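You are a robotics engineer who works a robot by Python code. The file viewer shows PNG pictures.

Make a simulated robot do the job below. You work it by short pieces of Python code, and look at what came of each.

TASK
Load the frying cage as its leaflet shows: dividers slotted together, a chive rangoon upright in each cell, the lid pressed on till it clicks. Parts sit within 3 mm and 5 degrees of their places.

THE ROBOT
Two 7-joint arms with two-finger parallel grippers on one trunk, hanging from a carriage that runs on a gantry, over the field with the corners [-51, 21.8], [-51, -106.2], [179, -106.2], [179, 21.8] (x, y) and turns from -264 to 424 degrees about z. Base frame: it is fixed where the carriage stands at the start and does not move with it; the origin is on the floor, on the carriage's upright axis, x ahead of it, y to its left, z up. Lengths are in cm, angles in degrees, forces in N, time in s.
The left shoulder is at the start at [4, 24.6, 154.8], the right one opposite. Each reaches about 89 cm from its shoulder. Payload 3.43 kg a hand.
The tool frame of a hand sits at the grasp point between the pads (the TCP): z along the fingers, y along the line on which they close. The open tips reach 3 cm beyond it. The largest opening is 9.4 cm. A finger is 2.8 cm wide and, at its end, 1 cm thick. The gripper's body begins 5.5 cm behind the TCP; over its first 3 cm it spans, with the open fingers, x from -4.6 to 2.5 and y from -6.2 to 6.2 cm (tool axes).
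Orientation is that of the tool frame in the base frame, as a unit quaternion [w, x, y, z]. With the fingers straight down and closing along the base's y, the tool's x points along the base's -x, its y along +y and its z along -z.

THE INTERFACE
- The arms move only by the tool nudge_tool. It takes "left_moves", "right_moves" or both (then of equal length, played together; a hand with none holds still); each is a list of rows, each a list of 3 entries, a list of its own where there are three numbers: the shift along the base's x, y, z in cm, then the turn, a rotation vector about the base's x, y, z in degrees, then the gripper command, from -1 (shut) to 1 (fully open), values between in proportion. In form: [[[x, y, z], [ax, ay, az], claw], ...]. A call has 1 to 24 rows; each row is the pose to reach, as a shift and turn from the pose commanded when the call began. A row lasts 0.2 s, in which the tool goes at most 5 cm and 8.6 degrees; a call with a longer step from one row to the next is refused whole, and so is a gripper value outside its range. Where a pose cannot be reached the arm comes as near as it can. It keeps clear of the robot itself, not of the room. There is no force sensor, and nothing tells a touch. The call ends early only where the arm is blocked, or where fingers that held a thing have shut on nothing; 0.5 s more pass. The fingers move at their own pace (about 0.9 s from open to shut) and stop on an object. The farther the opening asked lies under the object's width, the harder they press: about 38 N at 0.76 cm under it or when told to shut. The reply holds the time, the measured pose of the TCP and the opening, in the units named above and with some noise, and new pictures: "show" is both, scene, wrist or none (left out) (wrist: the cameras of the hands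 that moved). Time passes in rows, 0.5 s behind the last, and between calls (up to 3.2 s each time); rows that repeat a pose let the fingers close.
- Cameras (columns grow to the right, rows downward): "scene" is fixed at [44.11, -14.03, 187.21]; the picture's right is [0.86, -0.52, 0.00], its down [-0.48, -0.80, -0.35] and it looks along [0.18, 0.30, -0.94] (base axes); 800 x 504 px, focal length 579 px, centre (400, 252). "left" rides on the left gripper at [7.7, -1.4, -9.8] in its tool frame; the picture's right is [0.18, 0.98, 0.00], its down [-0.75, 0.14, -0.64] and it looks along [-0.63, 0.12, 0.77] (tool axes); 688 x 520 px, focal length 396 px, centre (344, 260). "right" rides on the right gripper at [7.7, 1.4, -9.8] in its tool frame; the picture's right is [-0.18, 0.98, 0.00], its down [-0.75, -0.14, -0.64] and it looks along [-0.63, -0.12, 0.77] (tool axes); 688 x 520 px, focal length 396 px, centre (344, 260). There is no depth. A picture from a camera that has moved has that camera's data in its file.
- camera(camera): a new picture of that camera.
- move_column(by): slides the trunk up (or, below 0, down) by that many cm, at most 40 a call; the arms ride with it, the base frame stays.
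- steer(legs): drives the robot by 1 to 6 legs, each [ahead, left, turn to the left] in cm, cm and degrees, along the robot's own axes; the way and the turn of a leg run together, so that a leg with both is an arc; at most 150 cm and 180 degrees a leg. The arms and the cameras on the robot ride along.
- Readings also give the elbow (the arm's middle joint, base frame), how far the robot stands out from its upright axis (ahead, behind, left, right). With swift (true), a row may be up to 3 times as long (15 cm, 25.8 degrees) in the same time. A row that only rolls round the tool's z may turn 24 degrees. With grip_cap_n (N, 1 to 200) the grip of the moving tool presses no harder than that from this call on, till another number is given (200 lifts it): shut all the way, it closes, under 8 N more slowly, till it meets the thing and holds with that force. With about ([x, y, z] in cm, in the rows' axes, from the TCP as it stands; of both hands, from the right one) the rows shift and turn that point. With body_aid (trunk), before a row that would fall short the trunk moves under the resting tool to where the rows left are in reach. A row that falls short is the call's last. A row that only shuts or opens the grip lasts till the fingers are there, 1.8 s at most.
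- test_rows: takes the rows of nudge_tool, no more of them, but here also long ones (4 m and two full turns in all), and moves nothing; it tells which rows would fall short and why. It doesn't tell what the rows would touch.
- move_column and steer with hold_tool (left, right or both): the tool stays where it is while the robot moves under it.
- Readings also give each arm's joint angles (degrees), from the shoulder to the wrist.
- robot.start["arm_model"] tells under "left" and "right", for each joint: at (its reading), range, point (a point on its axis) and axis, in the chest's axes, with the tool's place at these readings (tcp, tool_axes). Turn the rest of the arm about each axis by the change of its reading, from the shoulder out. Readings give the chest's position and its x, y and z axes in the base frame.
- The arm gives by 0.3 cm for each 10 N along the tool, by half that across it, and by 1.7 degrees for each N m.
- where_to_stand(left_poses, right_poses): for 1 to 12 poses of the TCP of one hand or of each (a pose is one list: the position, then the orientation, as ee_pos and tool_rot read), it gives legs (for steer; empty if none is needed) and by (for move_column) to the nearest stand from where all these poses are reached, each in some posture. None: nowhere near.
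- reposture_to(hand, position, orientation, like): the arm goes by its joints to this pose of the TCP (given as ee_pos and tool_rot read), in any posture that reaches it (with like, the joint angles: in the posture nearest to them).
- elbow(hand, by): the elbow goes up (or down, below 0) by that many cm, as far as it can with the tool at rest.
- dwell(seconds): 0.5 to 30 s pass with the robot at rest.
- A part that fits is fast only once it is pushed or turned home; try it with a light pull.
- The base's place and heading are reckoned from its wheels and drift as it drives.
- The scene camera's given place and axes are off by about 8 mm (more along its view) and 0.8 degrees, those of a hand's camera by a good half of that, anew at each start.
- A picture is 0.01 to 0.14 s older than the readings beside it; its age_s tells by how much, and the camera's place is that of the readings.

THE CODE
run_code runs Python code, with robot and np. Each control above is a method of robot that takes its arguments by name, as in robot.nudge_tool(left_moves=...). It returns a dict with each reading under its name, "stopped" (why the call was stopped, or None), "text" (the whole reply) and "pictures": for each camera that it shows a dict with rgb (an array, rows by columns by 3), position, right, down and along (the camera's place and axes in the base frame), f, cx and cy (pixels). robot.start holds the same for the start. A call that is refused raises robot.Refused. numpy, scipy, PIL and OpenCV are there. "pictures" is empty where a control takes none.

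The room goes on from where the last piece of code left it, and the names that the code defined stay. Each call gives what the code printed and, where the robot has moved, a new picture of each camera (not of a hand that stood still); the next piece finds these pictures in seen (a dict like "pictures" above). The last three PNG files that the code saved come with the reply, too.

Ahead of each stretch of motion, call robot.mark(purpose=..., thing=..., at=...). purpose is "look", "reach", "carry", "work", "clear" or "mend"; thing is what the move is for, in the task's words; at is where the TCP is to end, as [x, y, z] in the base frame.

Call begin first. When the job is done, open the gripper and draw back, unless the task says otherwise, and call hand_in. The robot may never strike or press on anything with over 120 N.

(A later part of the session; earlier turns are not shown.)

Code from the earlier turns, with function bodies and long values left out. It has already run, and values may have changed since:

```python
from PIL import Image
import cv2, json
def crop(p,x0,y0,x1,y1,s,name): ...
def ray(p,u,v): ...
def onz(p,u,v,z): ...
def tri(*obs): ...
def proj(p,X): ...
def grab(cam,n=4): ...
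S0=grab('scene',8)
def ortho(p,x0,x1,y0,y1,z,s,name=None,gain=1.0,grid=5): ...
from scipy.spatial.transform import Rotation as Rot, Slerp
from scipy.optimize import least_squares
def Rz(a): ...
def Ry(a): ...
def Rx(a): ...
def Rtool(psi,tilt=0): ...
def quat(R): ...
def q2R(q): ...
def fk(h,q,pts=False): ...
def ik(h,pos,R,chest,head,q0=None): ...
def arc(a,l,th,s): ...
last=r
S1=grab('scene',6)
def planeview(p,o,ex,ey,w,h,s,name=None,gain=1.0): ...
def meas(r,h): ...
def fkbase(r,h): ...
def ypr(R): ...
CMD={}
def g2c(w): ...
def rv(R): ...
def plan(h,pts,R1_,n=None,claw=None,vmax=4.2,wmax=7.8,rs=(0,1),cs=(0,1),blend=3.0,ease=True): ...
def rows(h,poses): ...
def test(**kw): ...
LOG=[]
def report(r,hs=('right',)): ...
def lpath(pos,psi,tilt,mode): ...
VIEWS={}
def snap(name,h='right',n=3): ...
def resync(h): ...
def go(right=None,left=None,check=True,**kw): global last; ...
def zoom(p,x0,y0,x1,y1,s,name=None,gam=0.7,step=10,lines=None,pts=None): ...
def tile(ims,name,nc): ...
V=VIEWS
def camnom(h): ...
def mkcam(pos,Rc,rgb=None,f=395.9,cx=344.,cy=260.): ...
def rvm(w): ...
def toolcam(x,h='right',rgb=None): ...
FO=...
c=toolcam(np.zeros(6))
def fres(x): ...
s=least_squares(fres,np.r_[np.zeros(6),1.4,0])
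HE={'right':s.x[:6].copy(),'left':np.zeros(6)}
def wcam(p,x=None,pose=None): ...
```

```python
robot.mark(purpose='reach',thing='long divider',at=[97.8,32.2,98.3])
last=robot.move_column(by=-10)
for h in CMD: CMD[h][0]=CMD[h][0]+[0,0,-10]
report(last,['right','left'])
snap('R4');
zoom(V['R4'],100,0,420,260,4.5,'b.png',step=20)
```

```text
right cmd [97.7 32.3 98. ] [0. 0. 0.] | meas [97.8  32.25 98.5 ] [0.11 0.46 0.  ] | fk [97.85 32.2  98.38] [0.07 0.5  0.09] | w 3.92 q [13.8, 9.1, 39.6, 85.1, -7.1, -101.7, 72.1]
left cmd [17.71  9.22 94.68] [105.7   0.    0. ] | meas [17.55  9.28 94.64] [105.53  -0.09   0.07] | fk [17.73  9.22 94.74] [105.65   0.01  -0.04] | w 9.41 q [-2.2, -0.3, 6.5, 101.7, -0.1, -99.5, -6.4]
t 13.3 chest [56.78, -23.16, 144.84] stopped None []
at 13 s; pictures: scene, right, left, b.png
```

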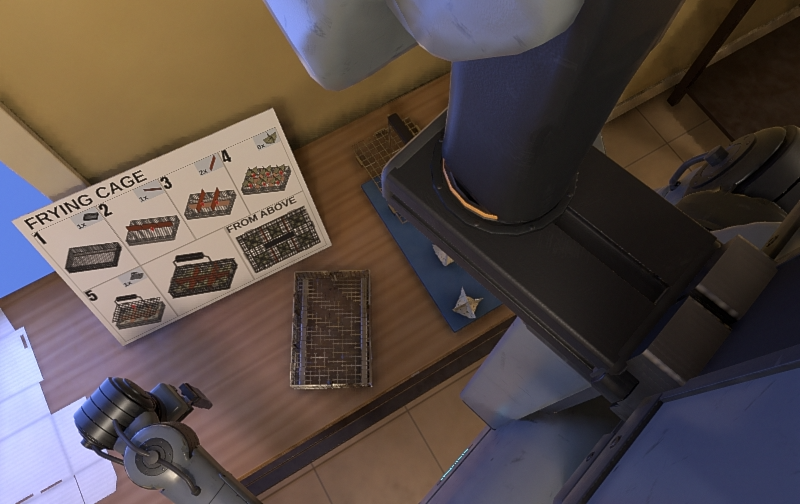

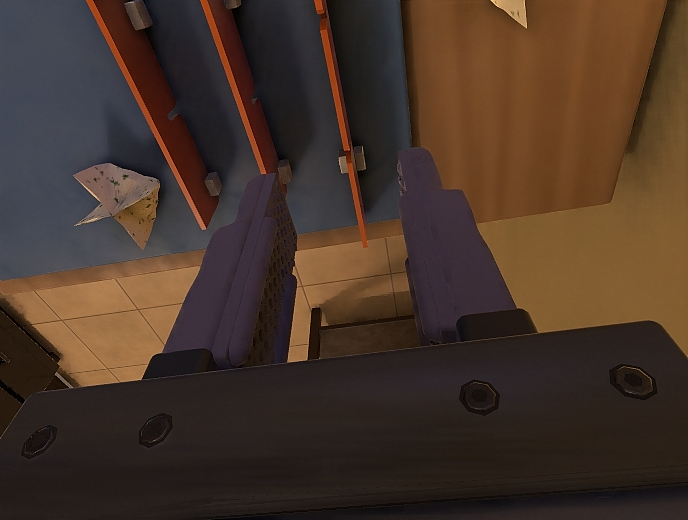

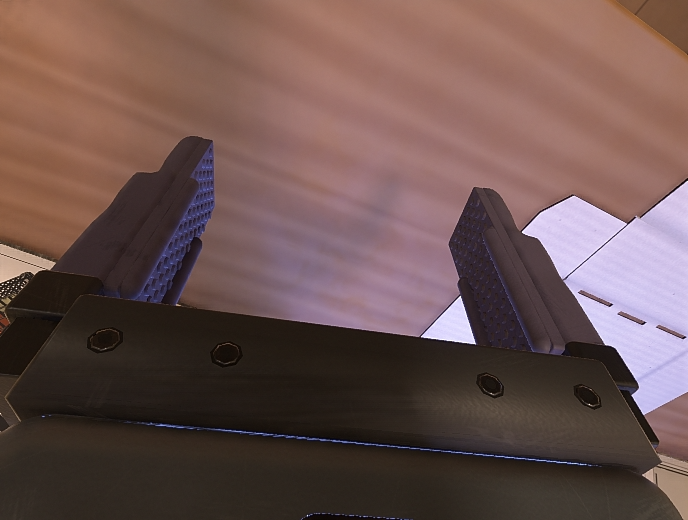

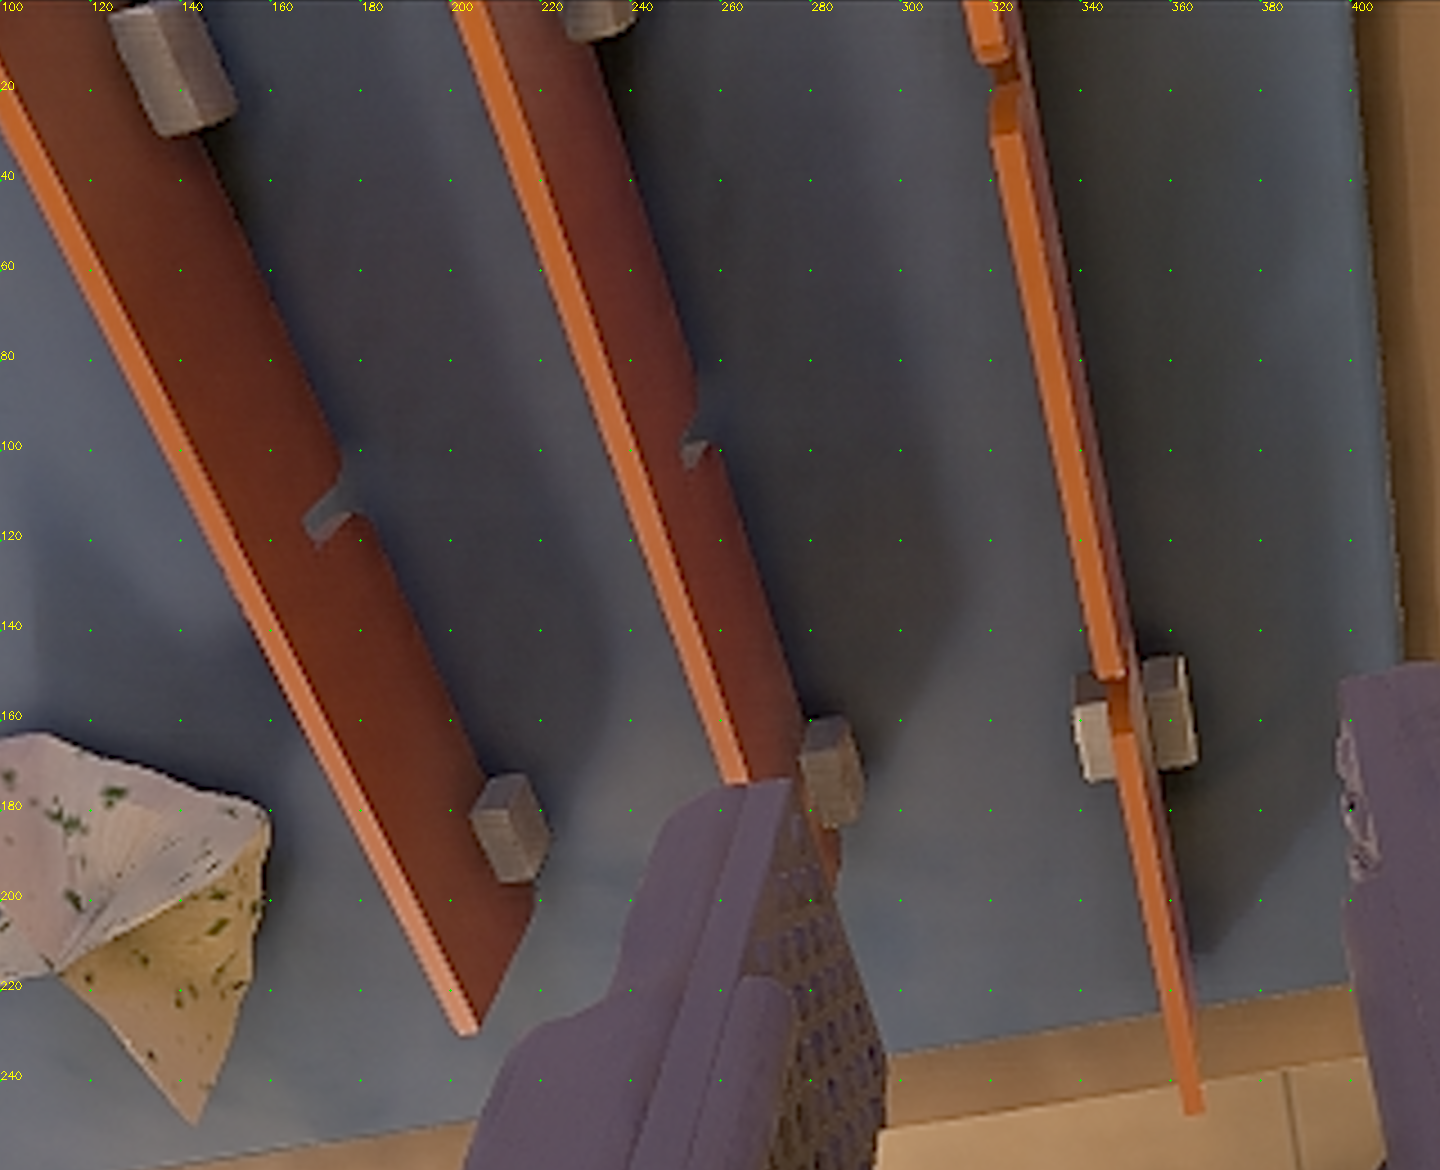

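```python
CH=dict(xy=np.array([56.72,-23.11]),hd=105.65)
def fkbase(r,h):
    p,R=fk(h,r[h+'_joint angles']);C=Rz(CH['hd'])
    z=154.84-r['trunk travel left (down, up)'][1]
    return C@p+np.r_[CH['xy'],z],C@R
print(last['trunk travel left (down, up)'])
V['R4']['fk']=fkbase(last,'right')
def o2px(x,y,z=86): return proj(S0,[60+x/22,52-y/22,z])
OBS={'leaf':{'R1':(242,24.5),'R2':(437,66),'S':(331.7,245.5)},
 'Lend':{'R3':(361,176.8),'R4':(365.3,247.4),'S':o2px(1052,435)},
 'Ls2a':{'R3':(346.6,95.4),'R4':(346.7,150.8)},'Ls2b':{'R3':(348.5,105),'R4':(349.3,162.8)},
 'Bend':{'R3':(237,161),'R4':(204,229.8),'S':o2px(979,656)},
 'rt1':{'R3':(187.8,181),'R4':(143.3,250),'S':o2px(992,775)},
 'rt2':{'R3':(136.7,159),'R4':(73,226)},
 'rc':{'R3':(166.3,149.5),'R4':(112.5,216)},
 'chive':{'R3':(175.8,120.8),'R4':(125.3,176)},'chive2':{'R3':(192.5,145.6),'R4':(148.6,206)},
 'tabc':{'R3':(557,147.5),'R4':(610.5,202.5),'S':o2px(1053,92)},
 'cageNW':{'R2':(566,99.5),'S':(294.5,272)},
}
def scam(x,rgb=None):
    Rc=np.stack([S0['right'],S0['down'],S0['along']],1);return mkcam(S0['position']+x[:3],rvm(x[3:6])@Rc,rgb,578.8,400.,252.)
SC=np.zeros(6)
def ba(OBS,verbose=True):
    global SC
    vs=sorted({v for o in OBS.values() for v in o if v!='S'});ks=list(OBS)
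    X0=[tri(*[((scam(SC) if v=='S' else wcam(V[v])),*uv) for v,uv in OBS[k].items()])[0] for k in ks]
    t0,Rc=camnom('right')
    def un(x): return x[:6],x[6:12],x[12:14],x[14:14+6*len(vs)].reshape(-1,6),x[14+6*len(vs):].reshape(-1,3)
    def f(x):
        he,sc,fg,dp,X=un(x);c=toolcam(he)
        cams={v:wcam(V[v],he,(V[v]['fk'][0]+d[:3],rvm(d[3:])@V[v]['fk'][1])) for v,d in zip(vs,dp)};cams['S']=scam(sc)
        r=[(proj(cams[v],X[i])-uv)/.6 for i,k in enumerate(ks) for v,uv in OBS[k].items()]
        r+=[(proj(c,[(1.4+fg[0])*sx,y+np.sign(y)*fg[1],3])-uv)/1. for (sx,y),uv in FO]
        r+=[Rc.T@he[:3]/[.3,.3,.7],he[3:]/.3,sc[:3]/1.,sc[3:]/.6,fg/.05,(dp/[.05,.05,.05,.06,.06,.06]).ravel()]
        return np.concatenate(r)
    s=least_squares(f,np.r_[HE['right'],SC,0,0,np.zeros(6*len(vs)),np.ravel(X0)],loss='soft_l1',f_scale=2)
    he,sc,fg,dp,X=un(s.x);sd=un(np.sqrt(np.diag(np.linalg.inv(s.jac.T@s.jac))))
    print('he',he,sd[0],'sc',sc,sd[1],fg)
    j=0
    for i,k in enumerate(ks):
        n=2*len(OBS[k])
        if verbose: print(k,X[i],sd[4][i],s.fun[j:j+n]*.6)
        j+=n
    HE['right']=he.copy();SC=sc.copy();return dict(zip(ks,X))
PT=ba(OBS)
c4=wcam(V['R4']);zt=np.mean([PT[k][2] for k in('Lend','Ls2a','Ls2b','Bend')])
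for uv in [(320.5,13),(324,29.5),(346.7,150.8),(349.3,162.8),(365.3,247.4),(204,229.8),(204,0),(263,173)]: print(uv,onz(c4,*uv,zt))
for xy in [(608,432),(1052,435),(683,543),(978,545),(683,654),(979,656)]: print(onz(scam(SC),*o2px(*xy),zt))
def ony(p,u,v,y):
    o,d=ray(p,u,v);return o+d*(y-o[1])/d[1]
yb=PT['Bend'][1]+.15
for uv in [(206.6,229.2),(218.5,200.5),(175.6,102),(182.5,115.5),(167.3,116),(170.4,121)]: print(uv,ony(c4,*uv,yb))
```

```text
[-68.1, 10.0]
he [-0.59 -0.09  0.77 -0.04  0.01  0.03] [0.08 0.06 0.1  0.2  0.23 0.16] sc [ 0.45  0.09 -0.47 -0.02  0.19  0.33] [0.68 0.63 0.51 0.32 0.34 0.2 ] [-0.03  0.05]
leaf [53.64 27.77 82.48] [0.1  0.1  0.22] [ 0.09 -0.06 -0.02 -0.12 -0.17 -0.43]
Lend [106.87  32.03  86.58] [0.21 0.08 0.3 ] [ 0.01 -0.12  0.03  0.1   0.07  0.11]
Ls2a [100.11  32.    86.22] [0.21 0.07 0.49] [-0.06  0.    0.05 -0.  ]
Ls2b [100.81  32.02  86.33] [0.21 0.07 0.47] [-0.03  0.    0.02 -0.  ]
Bend [103.51  22.08  86.67] [0.14 0.12 0.24] [ 0.06  0.06 -0.02  0.11 -0.39  0.29]
rt1 [104.74  16.93  86.02] [0.15 0.14 0.23] [ 0.15 -0.46 -0.08  0.14  0.61 -0.15]
rt2 [101.89  13.71  86.34] [0.17 0.26 0.33] [-0.31 -0.29  0.24  0.22]
rc [101.69  16.51  86.2 ] [0.18 0.25 0.36] [ 0.52  0.42 -0.38 -0.31]
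chive [100.19  17.22  83.91] [0.17 0.25 0.41] [-0.02 -0.02  0.02  0.02]
chive2 [102.38  17.89  84.35] [0.2  0.24 0.4 ] [ 0.01  0.   -0.01 -0.  ]
tabc [109.95  50.63  81.47] [0.3  0.27 0.46] [-0.11  0.17  0.03 -0.04 -0.36 -0.02]
cageNW [44.99 24.9  86.55] [0.19 0.11 0.3 ] [0.   0.11 0.24 0.17]
(320.5, 13) [93.27 32.03 86.45]
(324, 29.5) [93.94 32.05 86.45]
(346.7, 150.8) [99.99 32.02 86.45]
(349.3, 162.8) [100.73  32.04  86.45]
(365.3, 247.4) [106.94  32.03  86.45]
(204, 229.8) [103.61  21.99  86.45]
(204, 0) [91.84 27.03 86.45]
(263, 173) [100.44  26.99  86.45]
[87.03 32.16 86.45]
[106.96  32.11  86.45]
[90.43 27.18 86.45]
[103.67  27.15  86.45]
[90.46 22.19 86.45]
[103.75  22.16  86.45]
(206.6, 229.2) [103.53  22.23  86.55]
(218.5, 200.5) [103.4   22.23  83.21]
(175.6, 102) [96.55 22.23 83.09]
(182.5, 115.5) [97.41 22.23 82.97]
(167.3, 116) [96.78 22.23 84.83]
(170.4, 121) [97.1  22.23 84.75]
at 13 s; pictures: none, as the robot has not moved
```

```python
c=toolcam(HE['right'])
def onx(p,u,v,x):
    o,d=ray(p,u,v);return o+d*(x-o[0])/d[0]
for nm,uv in [('rib tip',(269,217)),('rib inner',(276,226)),('step',(216,229)),('step in',(235.5,222)),('outer tip',(246,184)),('outer up',(199,270)),('outer top',(163,352))]: print(nm,onx(c,*uv,1.37))
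def resync(h='right'):
    p,R=fkbase(last,h);CMD[h][0]=p;CMD[h][1]=R
resync()
robot.mark(purpose='reach',thing='long divider',at=[97.0,32.03,87.9])
r=go(right=plan('right',[[97.0,32.03,92],[97.0,32.03,87.9]],Rtool(0),claw=g2c(2.2),vmax=3,rs=(0,.6)))
snap('R5');zoom(V['R5'],200,0,480,380,3.5,'b.png',step=20)
```

```text
rib tip [ 1.37 -1.87  0.3 ]
rib inner [ 1.37 -1.6  -0.21]
step [ 1.37 -3.41  0.12]
step in [ 1.37 -2.87  0.32]
outer tip [ 1.37 -3.    2.56]
outer up [ 1.37 -3.39 -1.64]
outer top [ 1.37 -3.42 -4.12]
right cmd [97.   32.03 87.9 ] [-0.  0. -0.] | meas [96.97 31.95 87.84] [-0.11 -0.   -0.11] | fk [96.99 31.94 87.71] [-0.04  0.04 -0.15] | w 2.39 q [12.5, 10.0, 36.5, 68.8, -4.7, -84.9, 72.7]
t 15.0 chest [56.77, -23.17, 144.84] stopped None ["right joints allow a turn about the tool's z of: [250.0, -350.0]"]
at 15 s; pictures: scene, right, b.png
```

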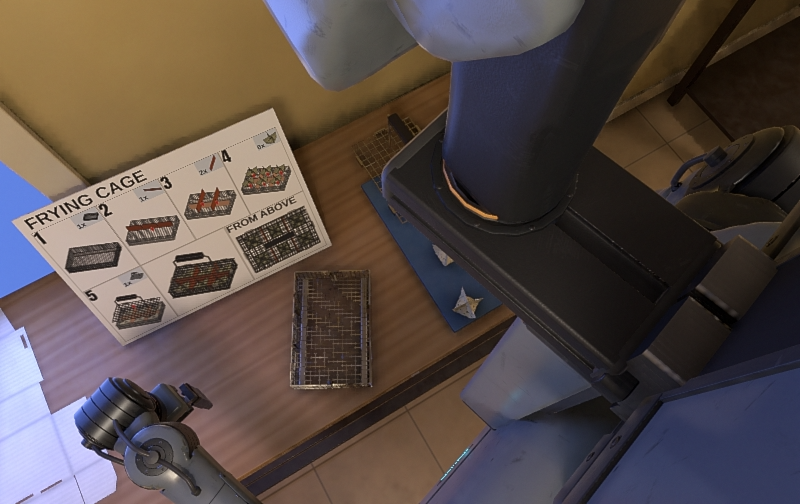

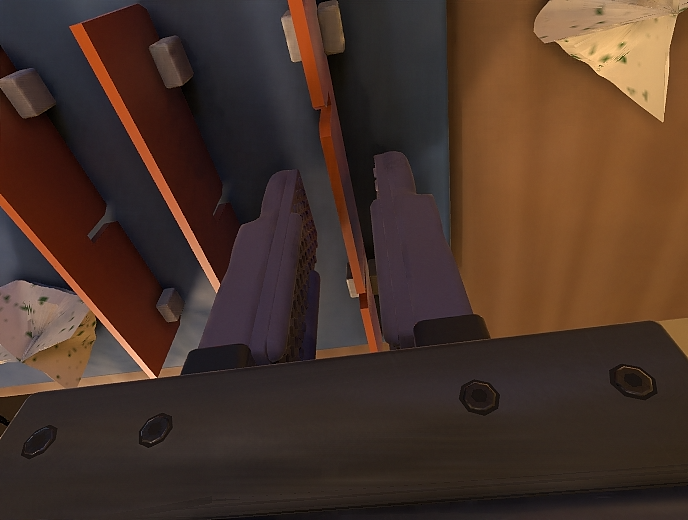

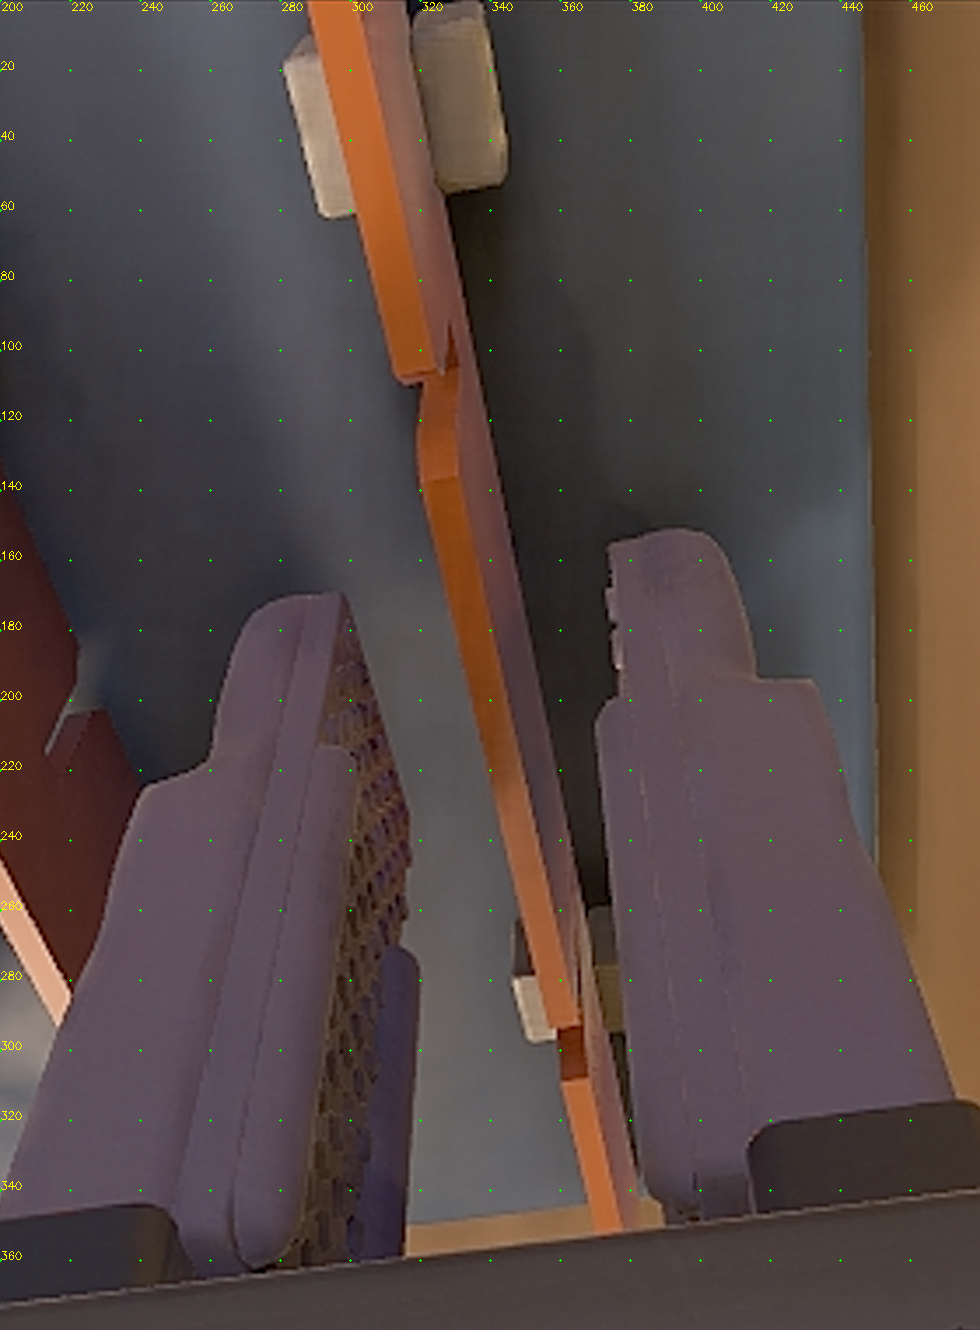

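```python
FO+=[((1,-1.195),(298.3,169.3)),((1,1.195),(375,155.2))]
OBS['Ls2a']['R5']=(361.5,293.2);OBS['Ls2b']['R5']=(364.3,308.2)
OBS['Ls1a']={'R4':(320.5,12.6),'R5':(318,106.7)};OBS['Ls1b']={'R4':(324,29.5),'R5':(325,136.8)}
OBS['Bend']['R5']=(153.5,377.5);del OBS['Bend']['R5']
OBS['Aend0']={'R5':(76,24.5),'S':o2px(683,543)}
OBS['rc']['R5']=(22,362.5)
OBS['f1']={'R4':(526.5,28.5),'R5':(663.5,123),'S':o2px(793,233)}
PT=ba(OBS)
t,R=V['R5']['fk']
for k in ('Ls1a','Ls1b','Ls2a','Ls2b','Lend'): print(k,R.T@(PT[k]-t))
tile([zoom(V['R5'],0,270,140,400,5),zoom(V['R5'],528,0,688,130,4.4),zoom(V['R5'],60,0,200,130,5),zoom(V['R4'],60,140,200,270,5)],'a.png',2)
```

```text
he [-0.54 -0.09  0.7  -0.05 -0.02  0.04] [0.06 0.04 0.09 0.16 0.17 0.16] sc [ 0.38  0.12 -0.5  -0.04  0.14  0.34] [0.62 0.6  0.48 0.31 0.31 0.18] [-0.03  0.08]
leaf [53.65 27.74 82.53] [0.08 0.09 0.22] [ 0.09 -0.06 -0.02 -0.12 -0.17 -0.42]
Lend [106.85  32.03  86.66] [0.18 0.06 0.26] [-0.06 -0.09  0.07  0.06  0.07  0.06]
Ls2a [100.03  32.03  86.44] [0.09 0.04 0.14] [ 0.09 -0.13  0.47  0.09 -0.34  0.  ]
Ls2b [100.72  32.03  86.56] [0.1  0.04 0.14] [-0.12 -0.13  0.11  0.13 -0.01 -0.02]
Bend [103.48  22.09  86.75] [0.12 0.1  0.21] [-0.    0.11  0.01  0.07 -0.41  0.24]
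rt1 [104.72  16.93  86.1 ] [0.13 0.12 0.2 ] [ 0.11 -0.4  -0.06  0.1   0.6  -0.19]
rt2 [101.85  13.75  86.45] [0.15 0.24 0.3 ] [-0.29 -0.27  0.22  0.2 ]
rc [101.67  16.54  86.29] [0.1  0.11 0.14] [ 0.69  0.59 -0.1  -0.2  -0.26 -0.15]
chive [100.15  17.26  84.05] [0.15 0.23 0.38] [-0.01 -0.01  0.01  0.01]
chive2 [102.33  17.93  84.48] [0.18 0.22 0.37] [ 0.01  0.01 -0.01 -0.  ]
tabc [109.94  50.66  81.52] [0.28 0.25 0.43] [-0.13  0.18  0.02 -0.07 -0.39 -0.14]
cageNW [45.   24.87 86.62] [0.18 0.1  0.29] [0.   0.1  0.21 0.15]
Ls1a [93.3  31.95 86.02] [0.08 0.05 0.22] [-0.6  -0.02  0.32  0.01]
Ls1b [93.92 32.02 86.6 ] [0.08 0.04 0.2 ] [-0.2  -0.    0.12 -0.  ]
Aend0 [90.33 27.12 86.67] [0.06 0.1  0.18] [-0.    0.01 -0.05  0.01]
f1 [95.91 41.78 85.22] [0.09 0.09 0.17] [ 0.08 -0.07 -0.01  0.05  0.14  0.25]
Ls1a [3.68 0.01 1.7 ]
Ls1b [3.07 0.08 1.12]
Ls2a [-3.05  0.09  1.27]
Ls2b [-3.74  0.09  1.15]
Lend [-9.86  0.1   1.05]
at 15 s; pictures: a.png
```

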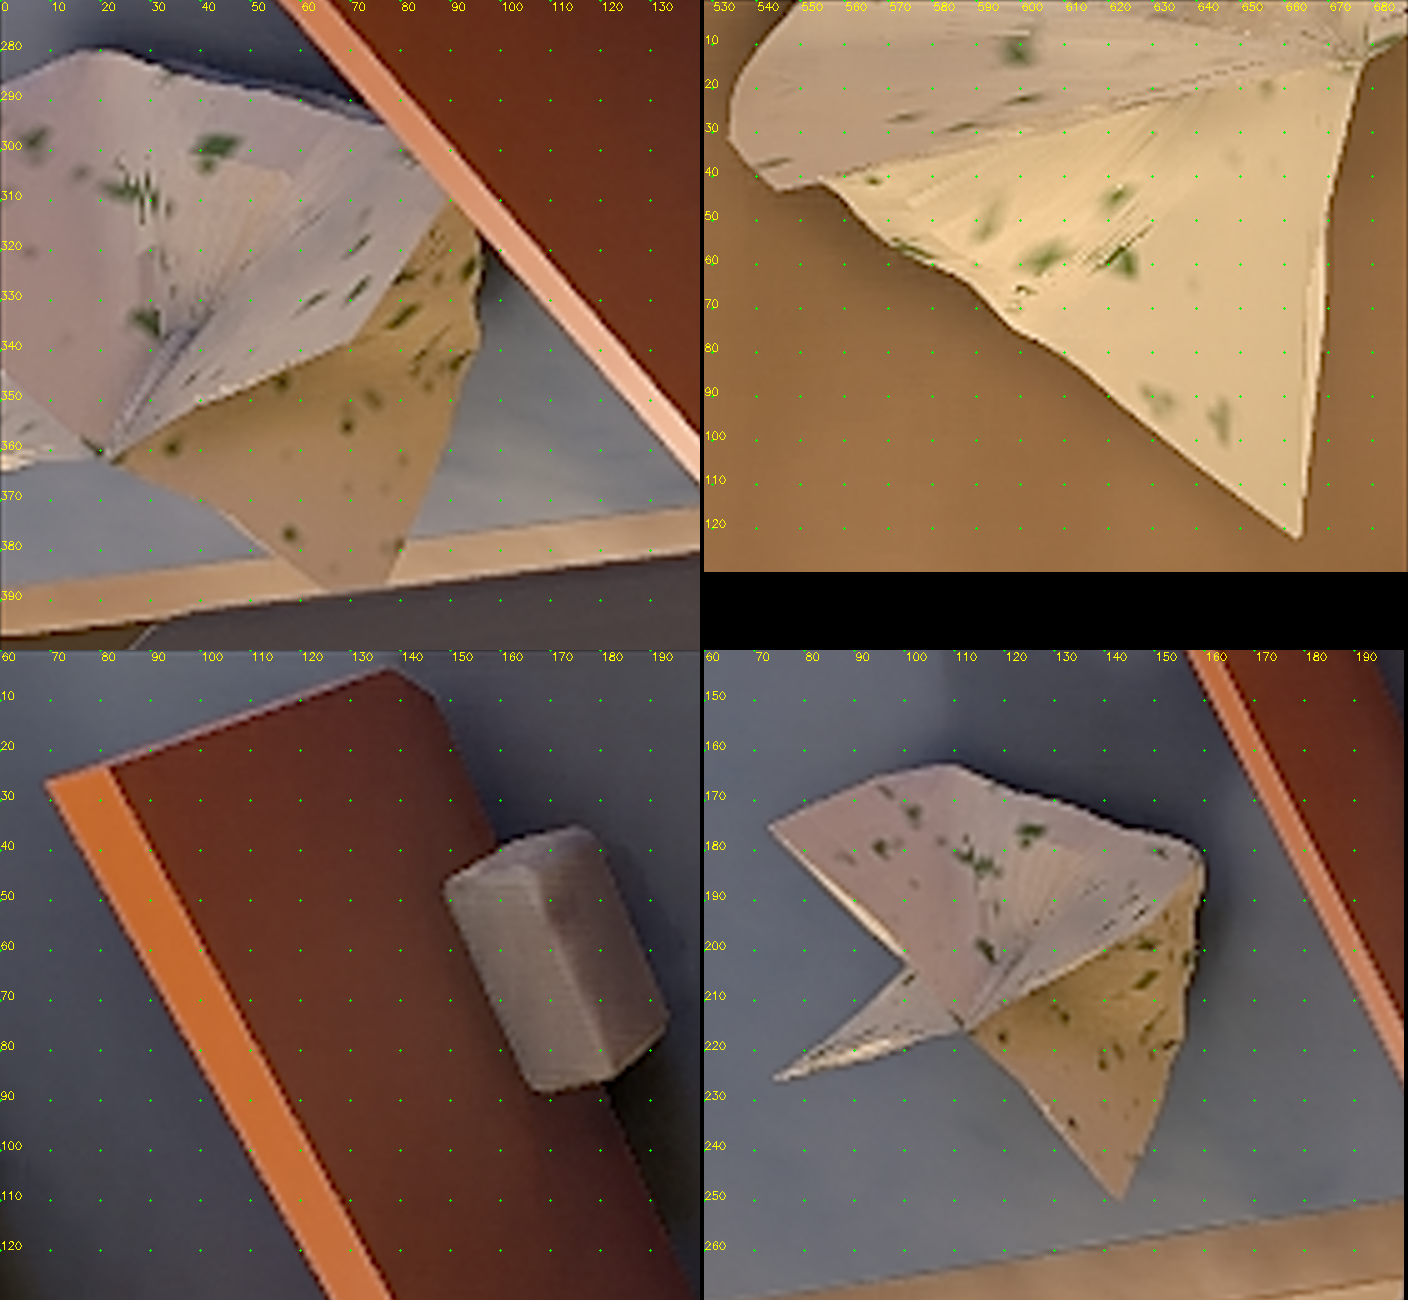

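```python
del OBS['Ls1a']
resync()
p0,R0_,_=CMD['right']
robot.mark(purpose='reach',thing='long divider',at=[97.0,32.03,87.7])
pg=p0+[0,.09,0]
r=go(right=[(pg,R0_,g2c(1.2)),(pg,R0_,-1)])
snap('R6');zoom(V['R6'],200,0,480,380,3.5,'b.png',step=20)
```

```text
right cmd [96.99 32.03 87.71] [-0.04  0.04 -0.15] | meas [97.13 32.08 87.75] [-0.11 -0.   -0.11] | fk [97.   32.03 87.7 ] [ 0.04 -0.01 -0.13] | w 0.2 q [12.6, 10.1, 36.4, 68.6, -4.7, -84.8, 72.7]
t 15.9 chest [56.77, -23.17, 144.84] stopped None ["right joints allow a turn about the tool's z of: [250.0, -350.0]"]
at 16 s; pictures: scene, right, b.png
```

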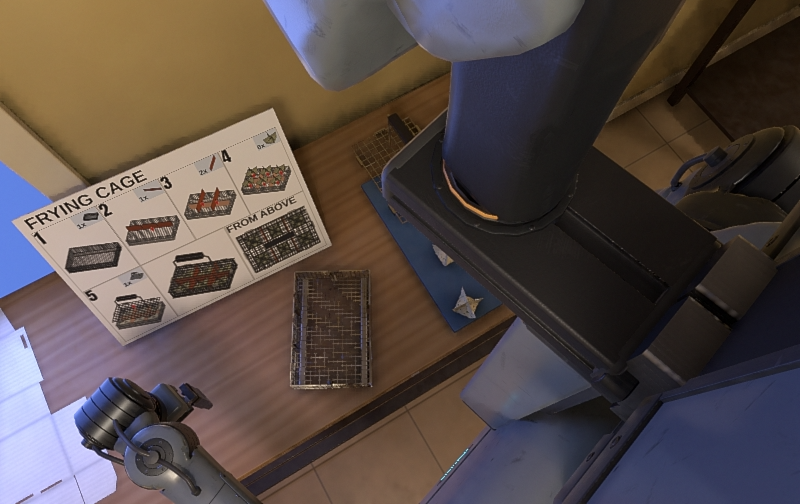

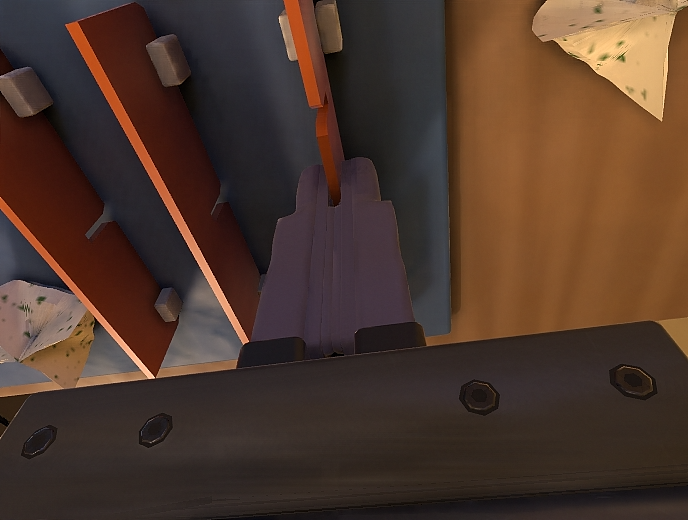

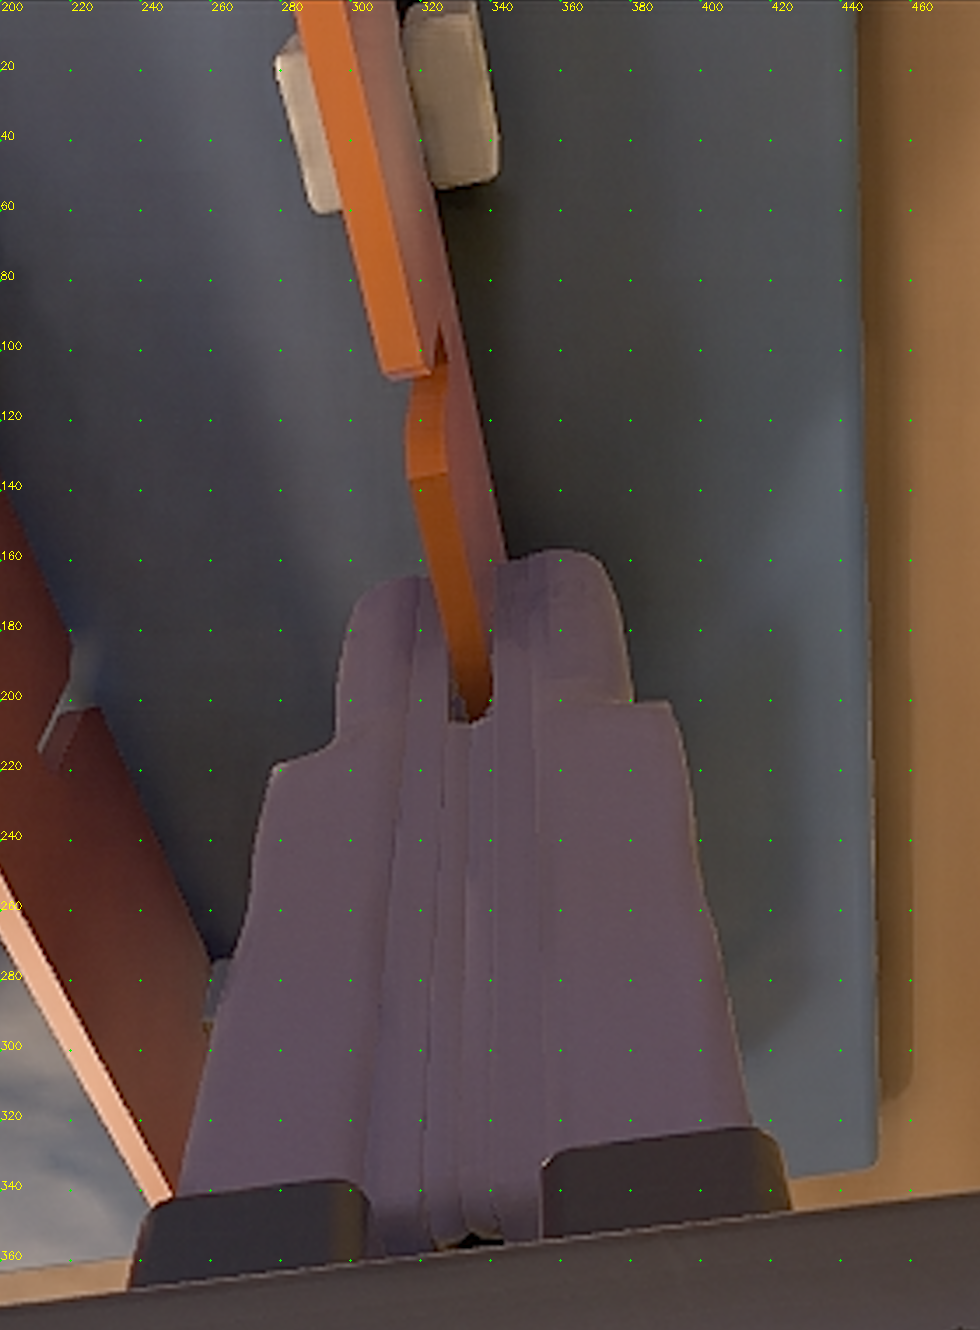

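```python
sc=scam(SC,S1['rgb'])
zoom(S1,280,260,385,400,9,'a.png')
C4=np.array([onz(sc,*uv,86.6) for uv in [(294.5,272),(369.7,270.2),(372,387.5),(290.3,386.8)]]);print(C4,C4.mean(0))
d=C4[0]+C4[1]-C4[2]-C4[3];yawc=np.degrees(np.arctan2(d[1],d[0]));print(yawc)
cc=C4.mean(0)
p0=CMD['right'][0]
tgt=[cc[0],cc[1],98.0]
robot.mark(purpose='carry',thing='long divider',at=[float(v) for v in tgt])
pp=plan('right',[[p0[0],p0[1],101.5],[60,17.5,101.5],tgt],Rtool(yawc),blend=[(9,9),6],rs=(.12,.95),vmax=4.5);print(len(pp))
r=go(right=pp)
snap('R7');
```

```text
[[44.98 24.92 86.6 ]
 [56.94 18.21 86.6 ]
 [46.87 -0.27 86.6 ]
 [34.99  6.93 86.6 ]] [45.94 12.45 86.6 ]
61.18257800865499
17
right cmd [45.94 12.45 98.  ] [61.18  0.    0.  ] | meas [46.02 12.63 97.99] [60.92 -0.27  0.24] | fk [46.11 12.68 98.01] [61.   -0.32  0.32] | w 0.18 q [1.7, -7.0, -29.1, 98.6, -23.0, -104.2, 96.4]
t 19.7 chest [56.79, -23.14, 144.75] stopped None ["right joints allow a turn about the tool's z of: [140.0, -20.0]"]
at 20 s; pictures: scene, right, a.png
```

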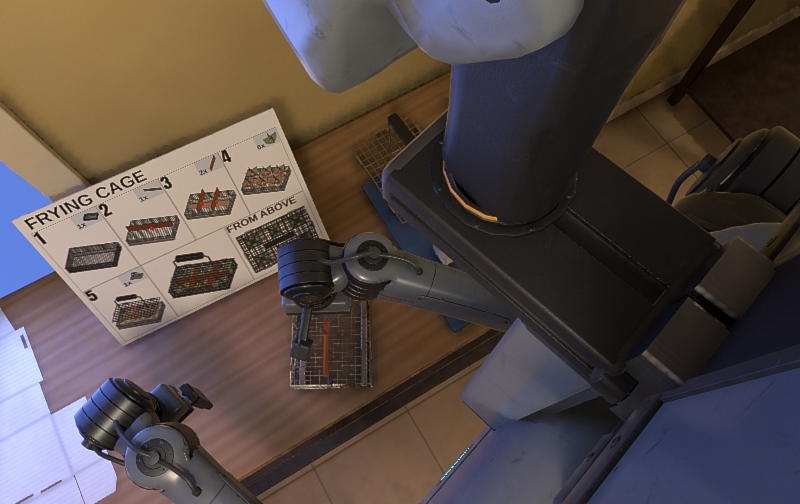

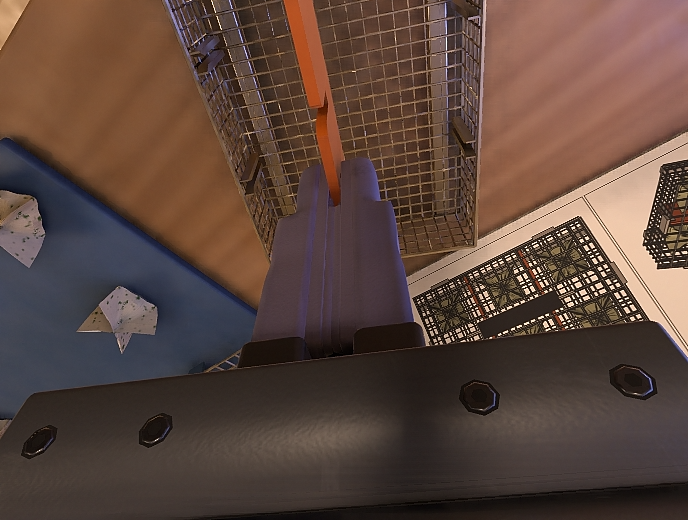

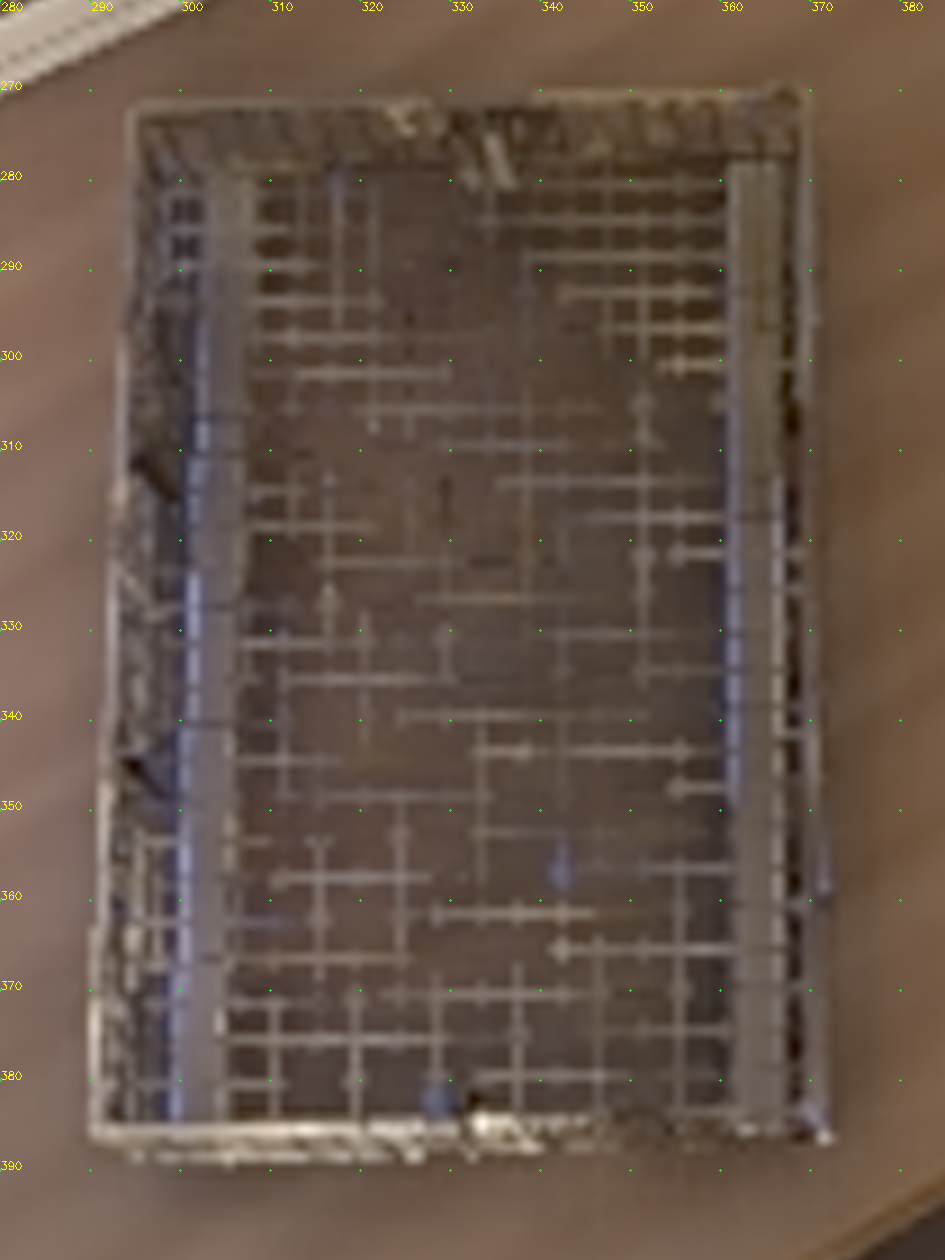

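```python
S7=grab('scene',4)
zoom(V['R7'],150,0,330,280,5,'a.png',step=20)
zoom(V['R7'],340,0,520,280,5,'b.png',step=20)
c7=wcam(V['R7']);print(V['R7']['position'],c7['position'],V['R7']['along'].tolist(),wcam(V['R7'],np.zeros(6))['along'].tolist())
exc,eyc=Rz(61)[:,0],Rz(61)[:,1]
tile([planeview(c7,[45.95,12.55,86.6],exc,eyc,(-11.5,11.5),(-8,8),45,gain=1.5),planeview(c7,[45.95,12.55,82.9],exc,eyc,(-11.5,11.5),(-8,8),45,gain=1.5)],'c.png',1)
```

```text
[ 41.12   6.38 107.73] [ 41.49   7.   107.07] [0.407, 0.4998, -0.7645] [0.40718048180751143, 0.5009723389380897, -0.7636954726700095]
at 20 s; pictures: a.png, b.png, c.png
```

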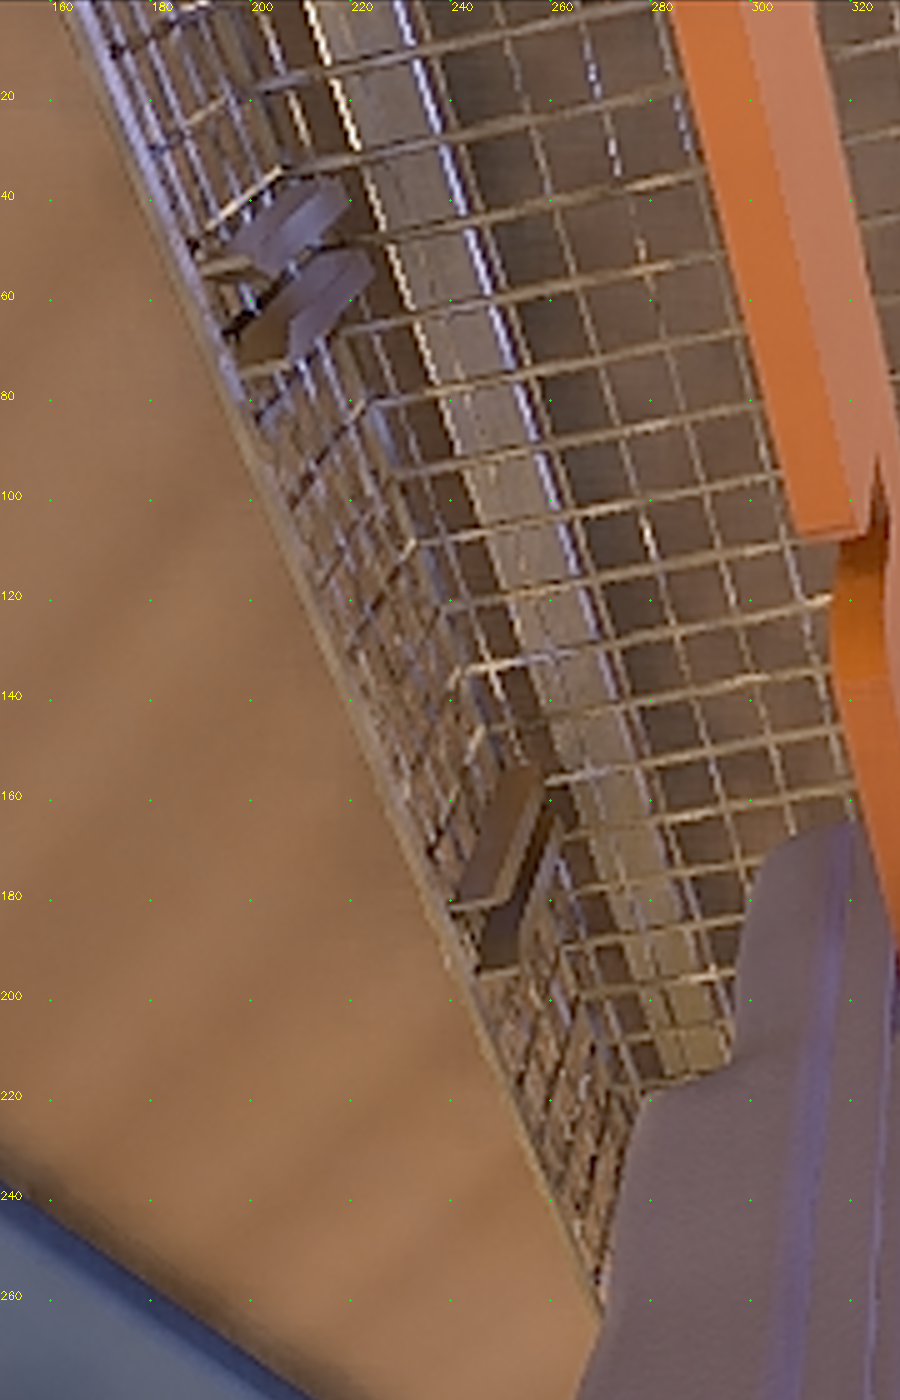

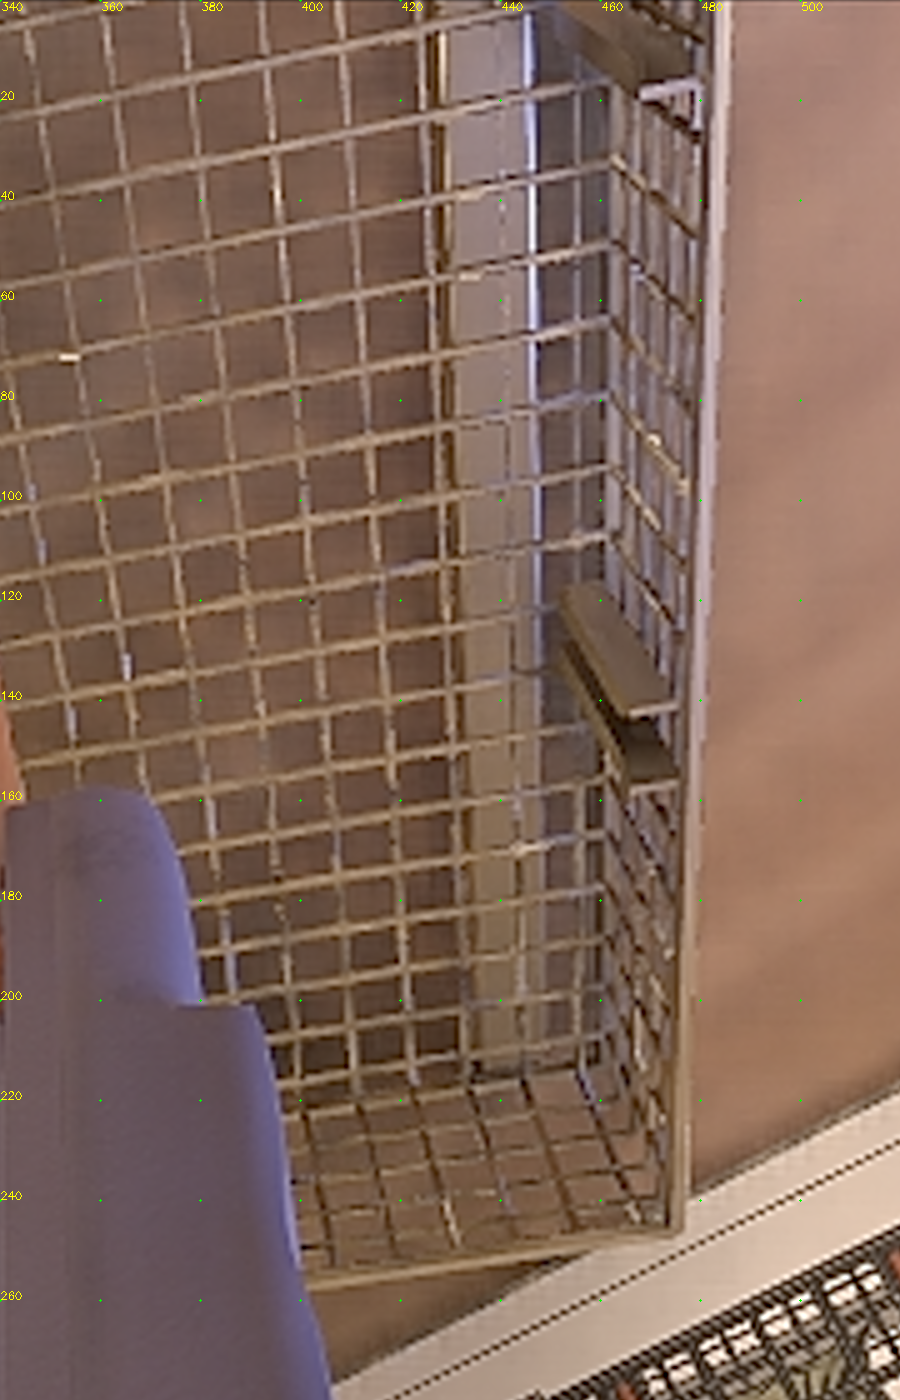

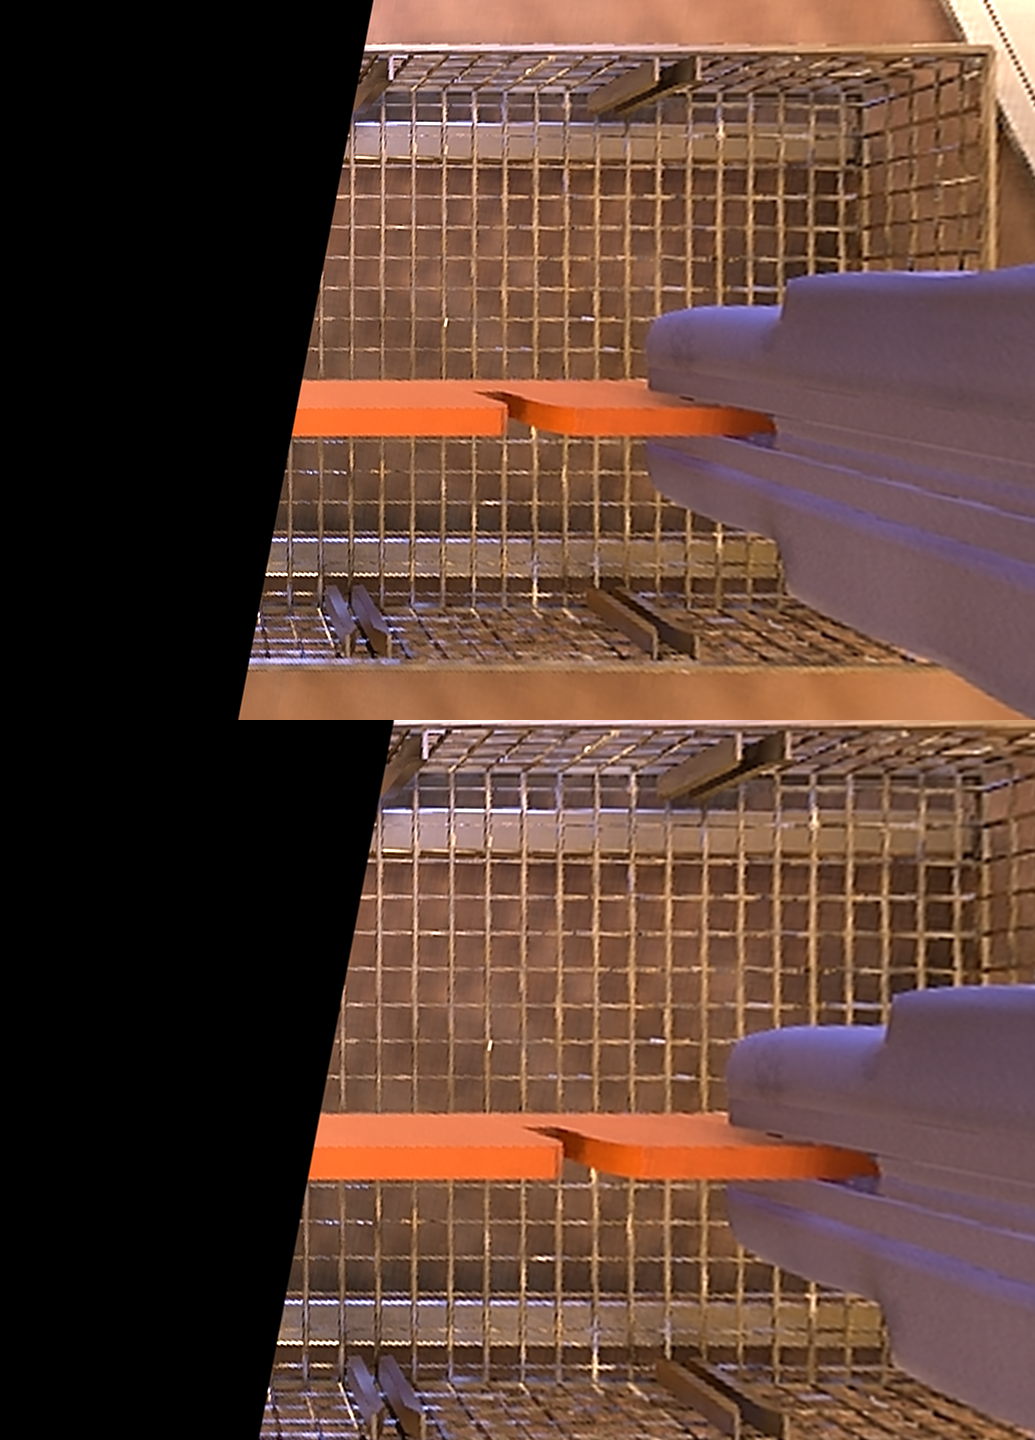

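```python
CG=dict(c=np.array([45.92,12.66]),yaw=60.85)
robot.mark(purpose='carry',thing='long divider',at=[45.92,12.66,92.2])
r=go(right=plan('right',[[45.87,12.58,92.2]],Rtool(60.9),vmax=2.5))
snap('R8');S8=grab('scene',4)
def cageview(c,z,name=None,w=(-11.5,11.5),h=(-8,8),s=50,gain=1.4,draw=True):
    ex,ey=Rz(CG['yaw'])[:,0],Rz(CG['yaw'])[:,1]
    im=planeview(c,np.r_[CG['c'],z],ex,ey,w,h,s,gain=gain)
    f=lambda a,b:(int(round((a-w[0])*s)),int(round((h[1]-b)*s)))
    if draw:
        for a in (-10.2,-6.72,-3.36,0,3.36,6.72,10.2):
            for b in (-6.84,-3.36,0,3.36,6.84): cv2.drawMarker(im,f(a,b),(0,255,0),0,13,1)
    if name: Image.fromarray(im).save(name)
    return im
cageview(wcam(V['R8']),86.8,'a.png',w=(-7,11.5),s=70)
cageview(scam(SC,S8['rgb']),86.8,'b.png')
```

```text
right cmd [45.87 12.58 92.2 ] [60.9  0.   0. ] | meas [45.96 12.72 92.18] [60.92 -0.27  0.24] | fk [45.85 12.8  92.28] [60.95 -0.3   0.32] | w 0.18 q [3.4, -3.9, -32.0, 89.8, -21.4, -94.7, 98.2]
t 20.9 chest [56.79, -23.14, 144.76] stopped None ["right joints allow a turn about the tool's z of: [150.0, -110.0]"]
at 21 s; pictures: scene, right, a.png, b.png
```

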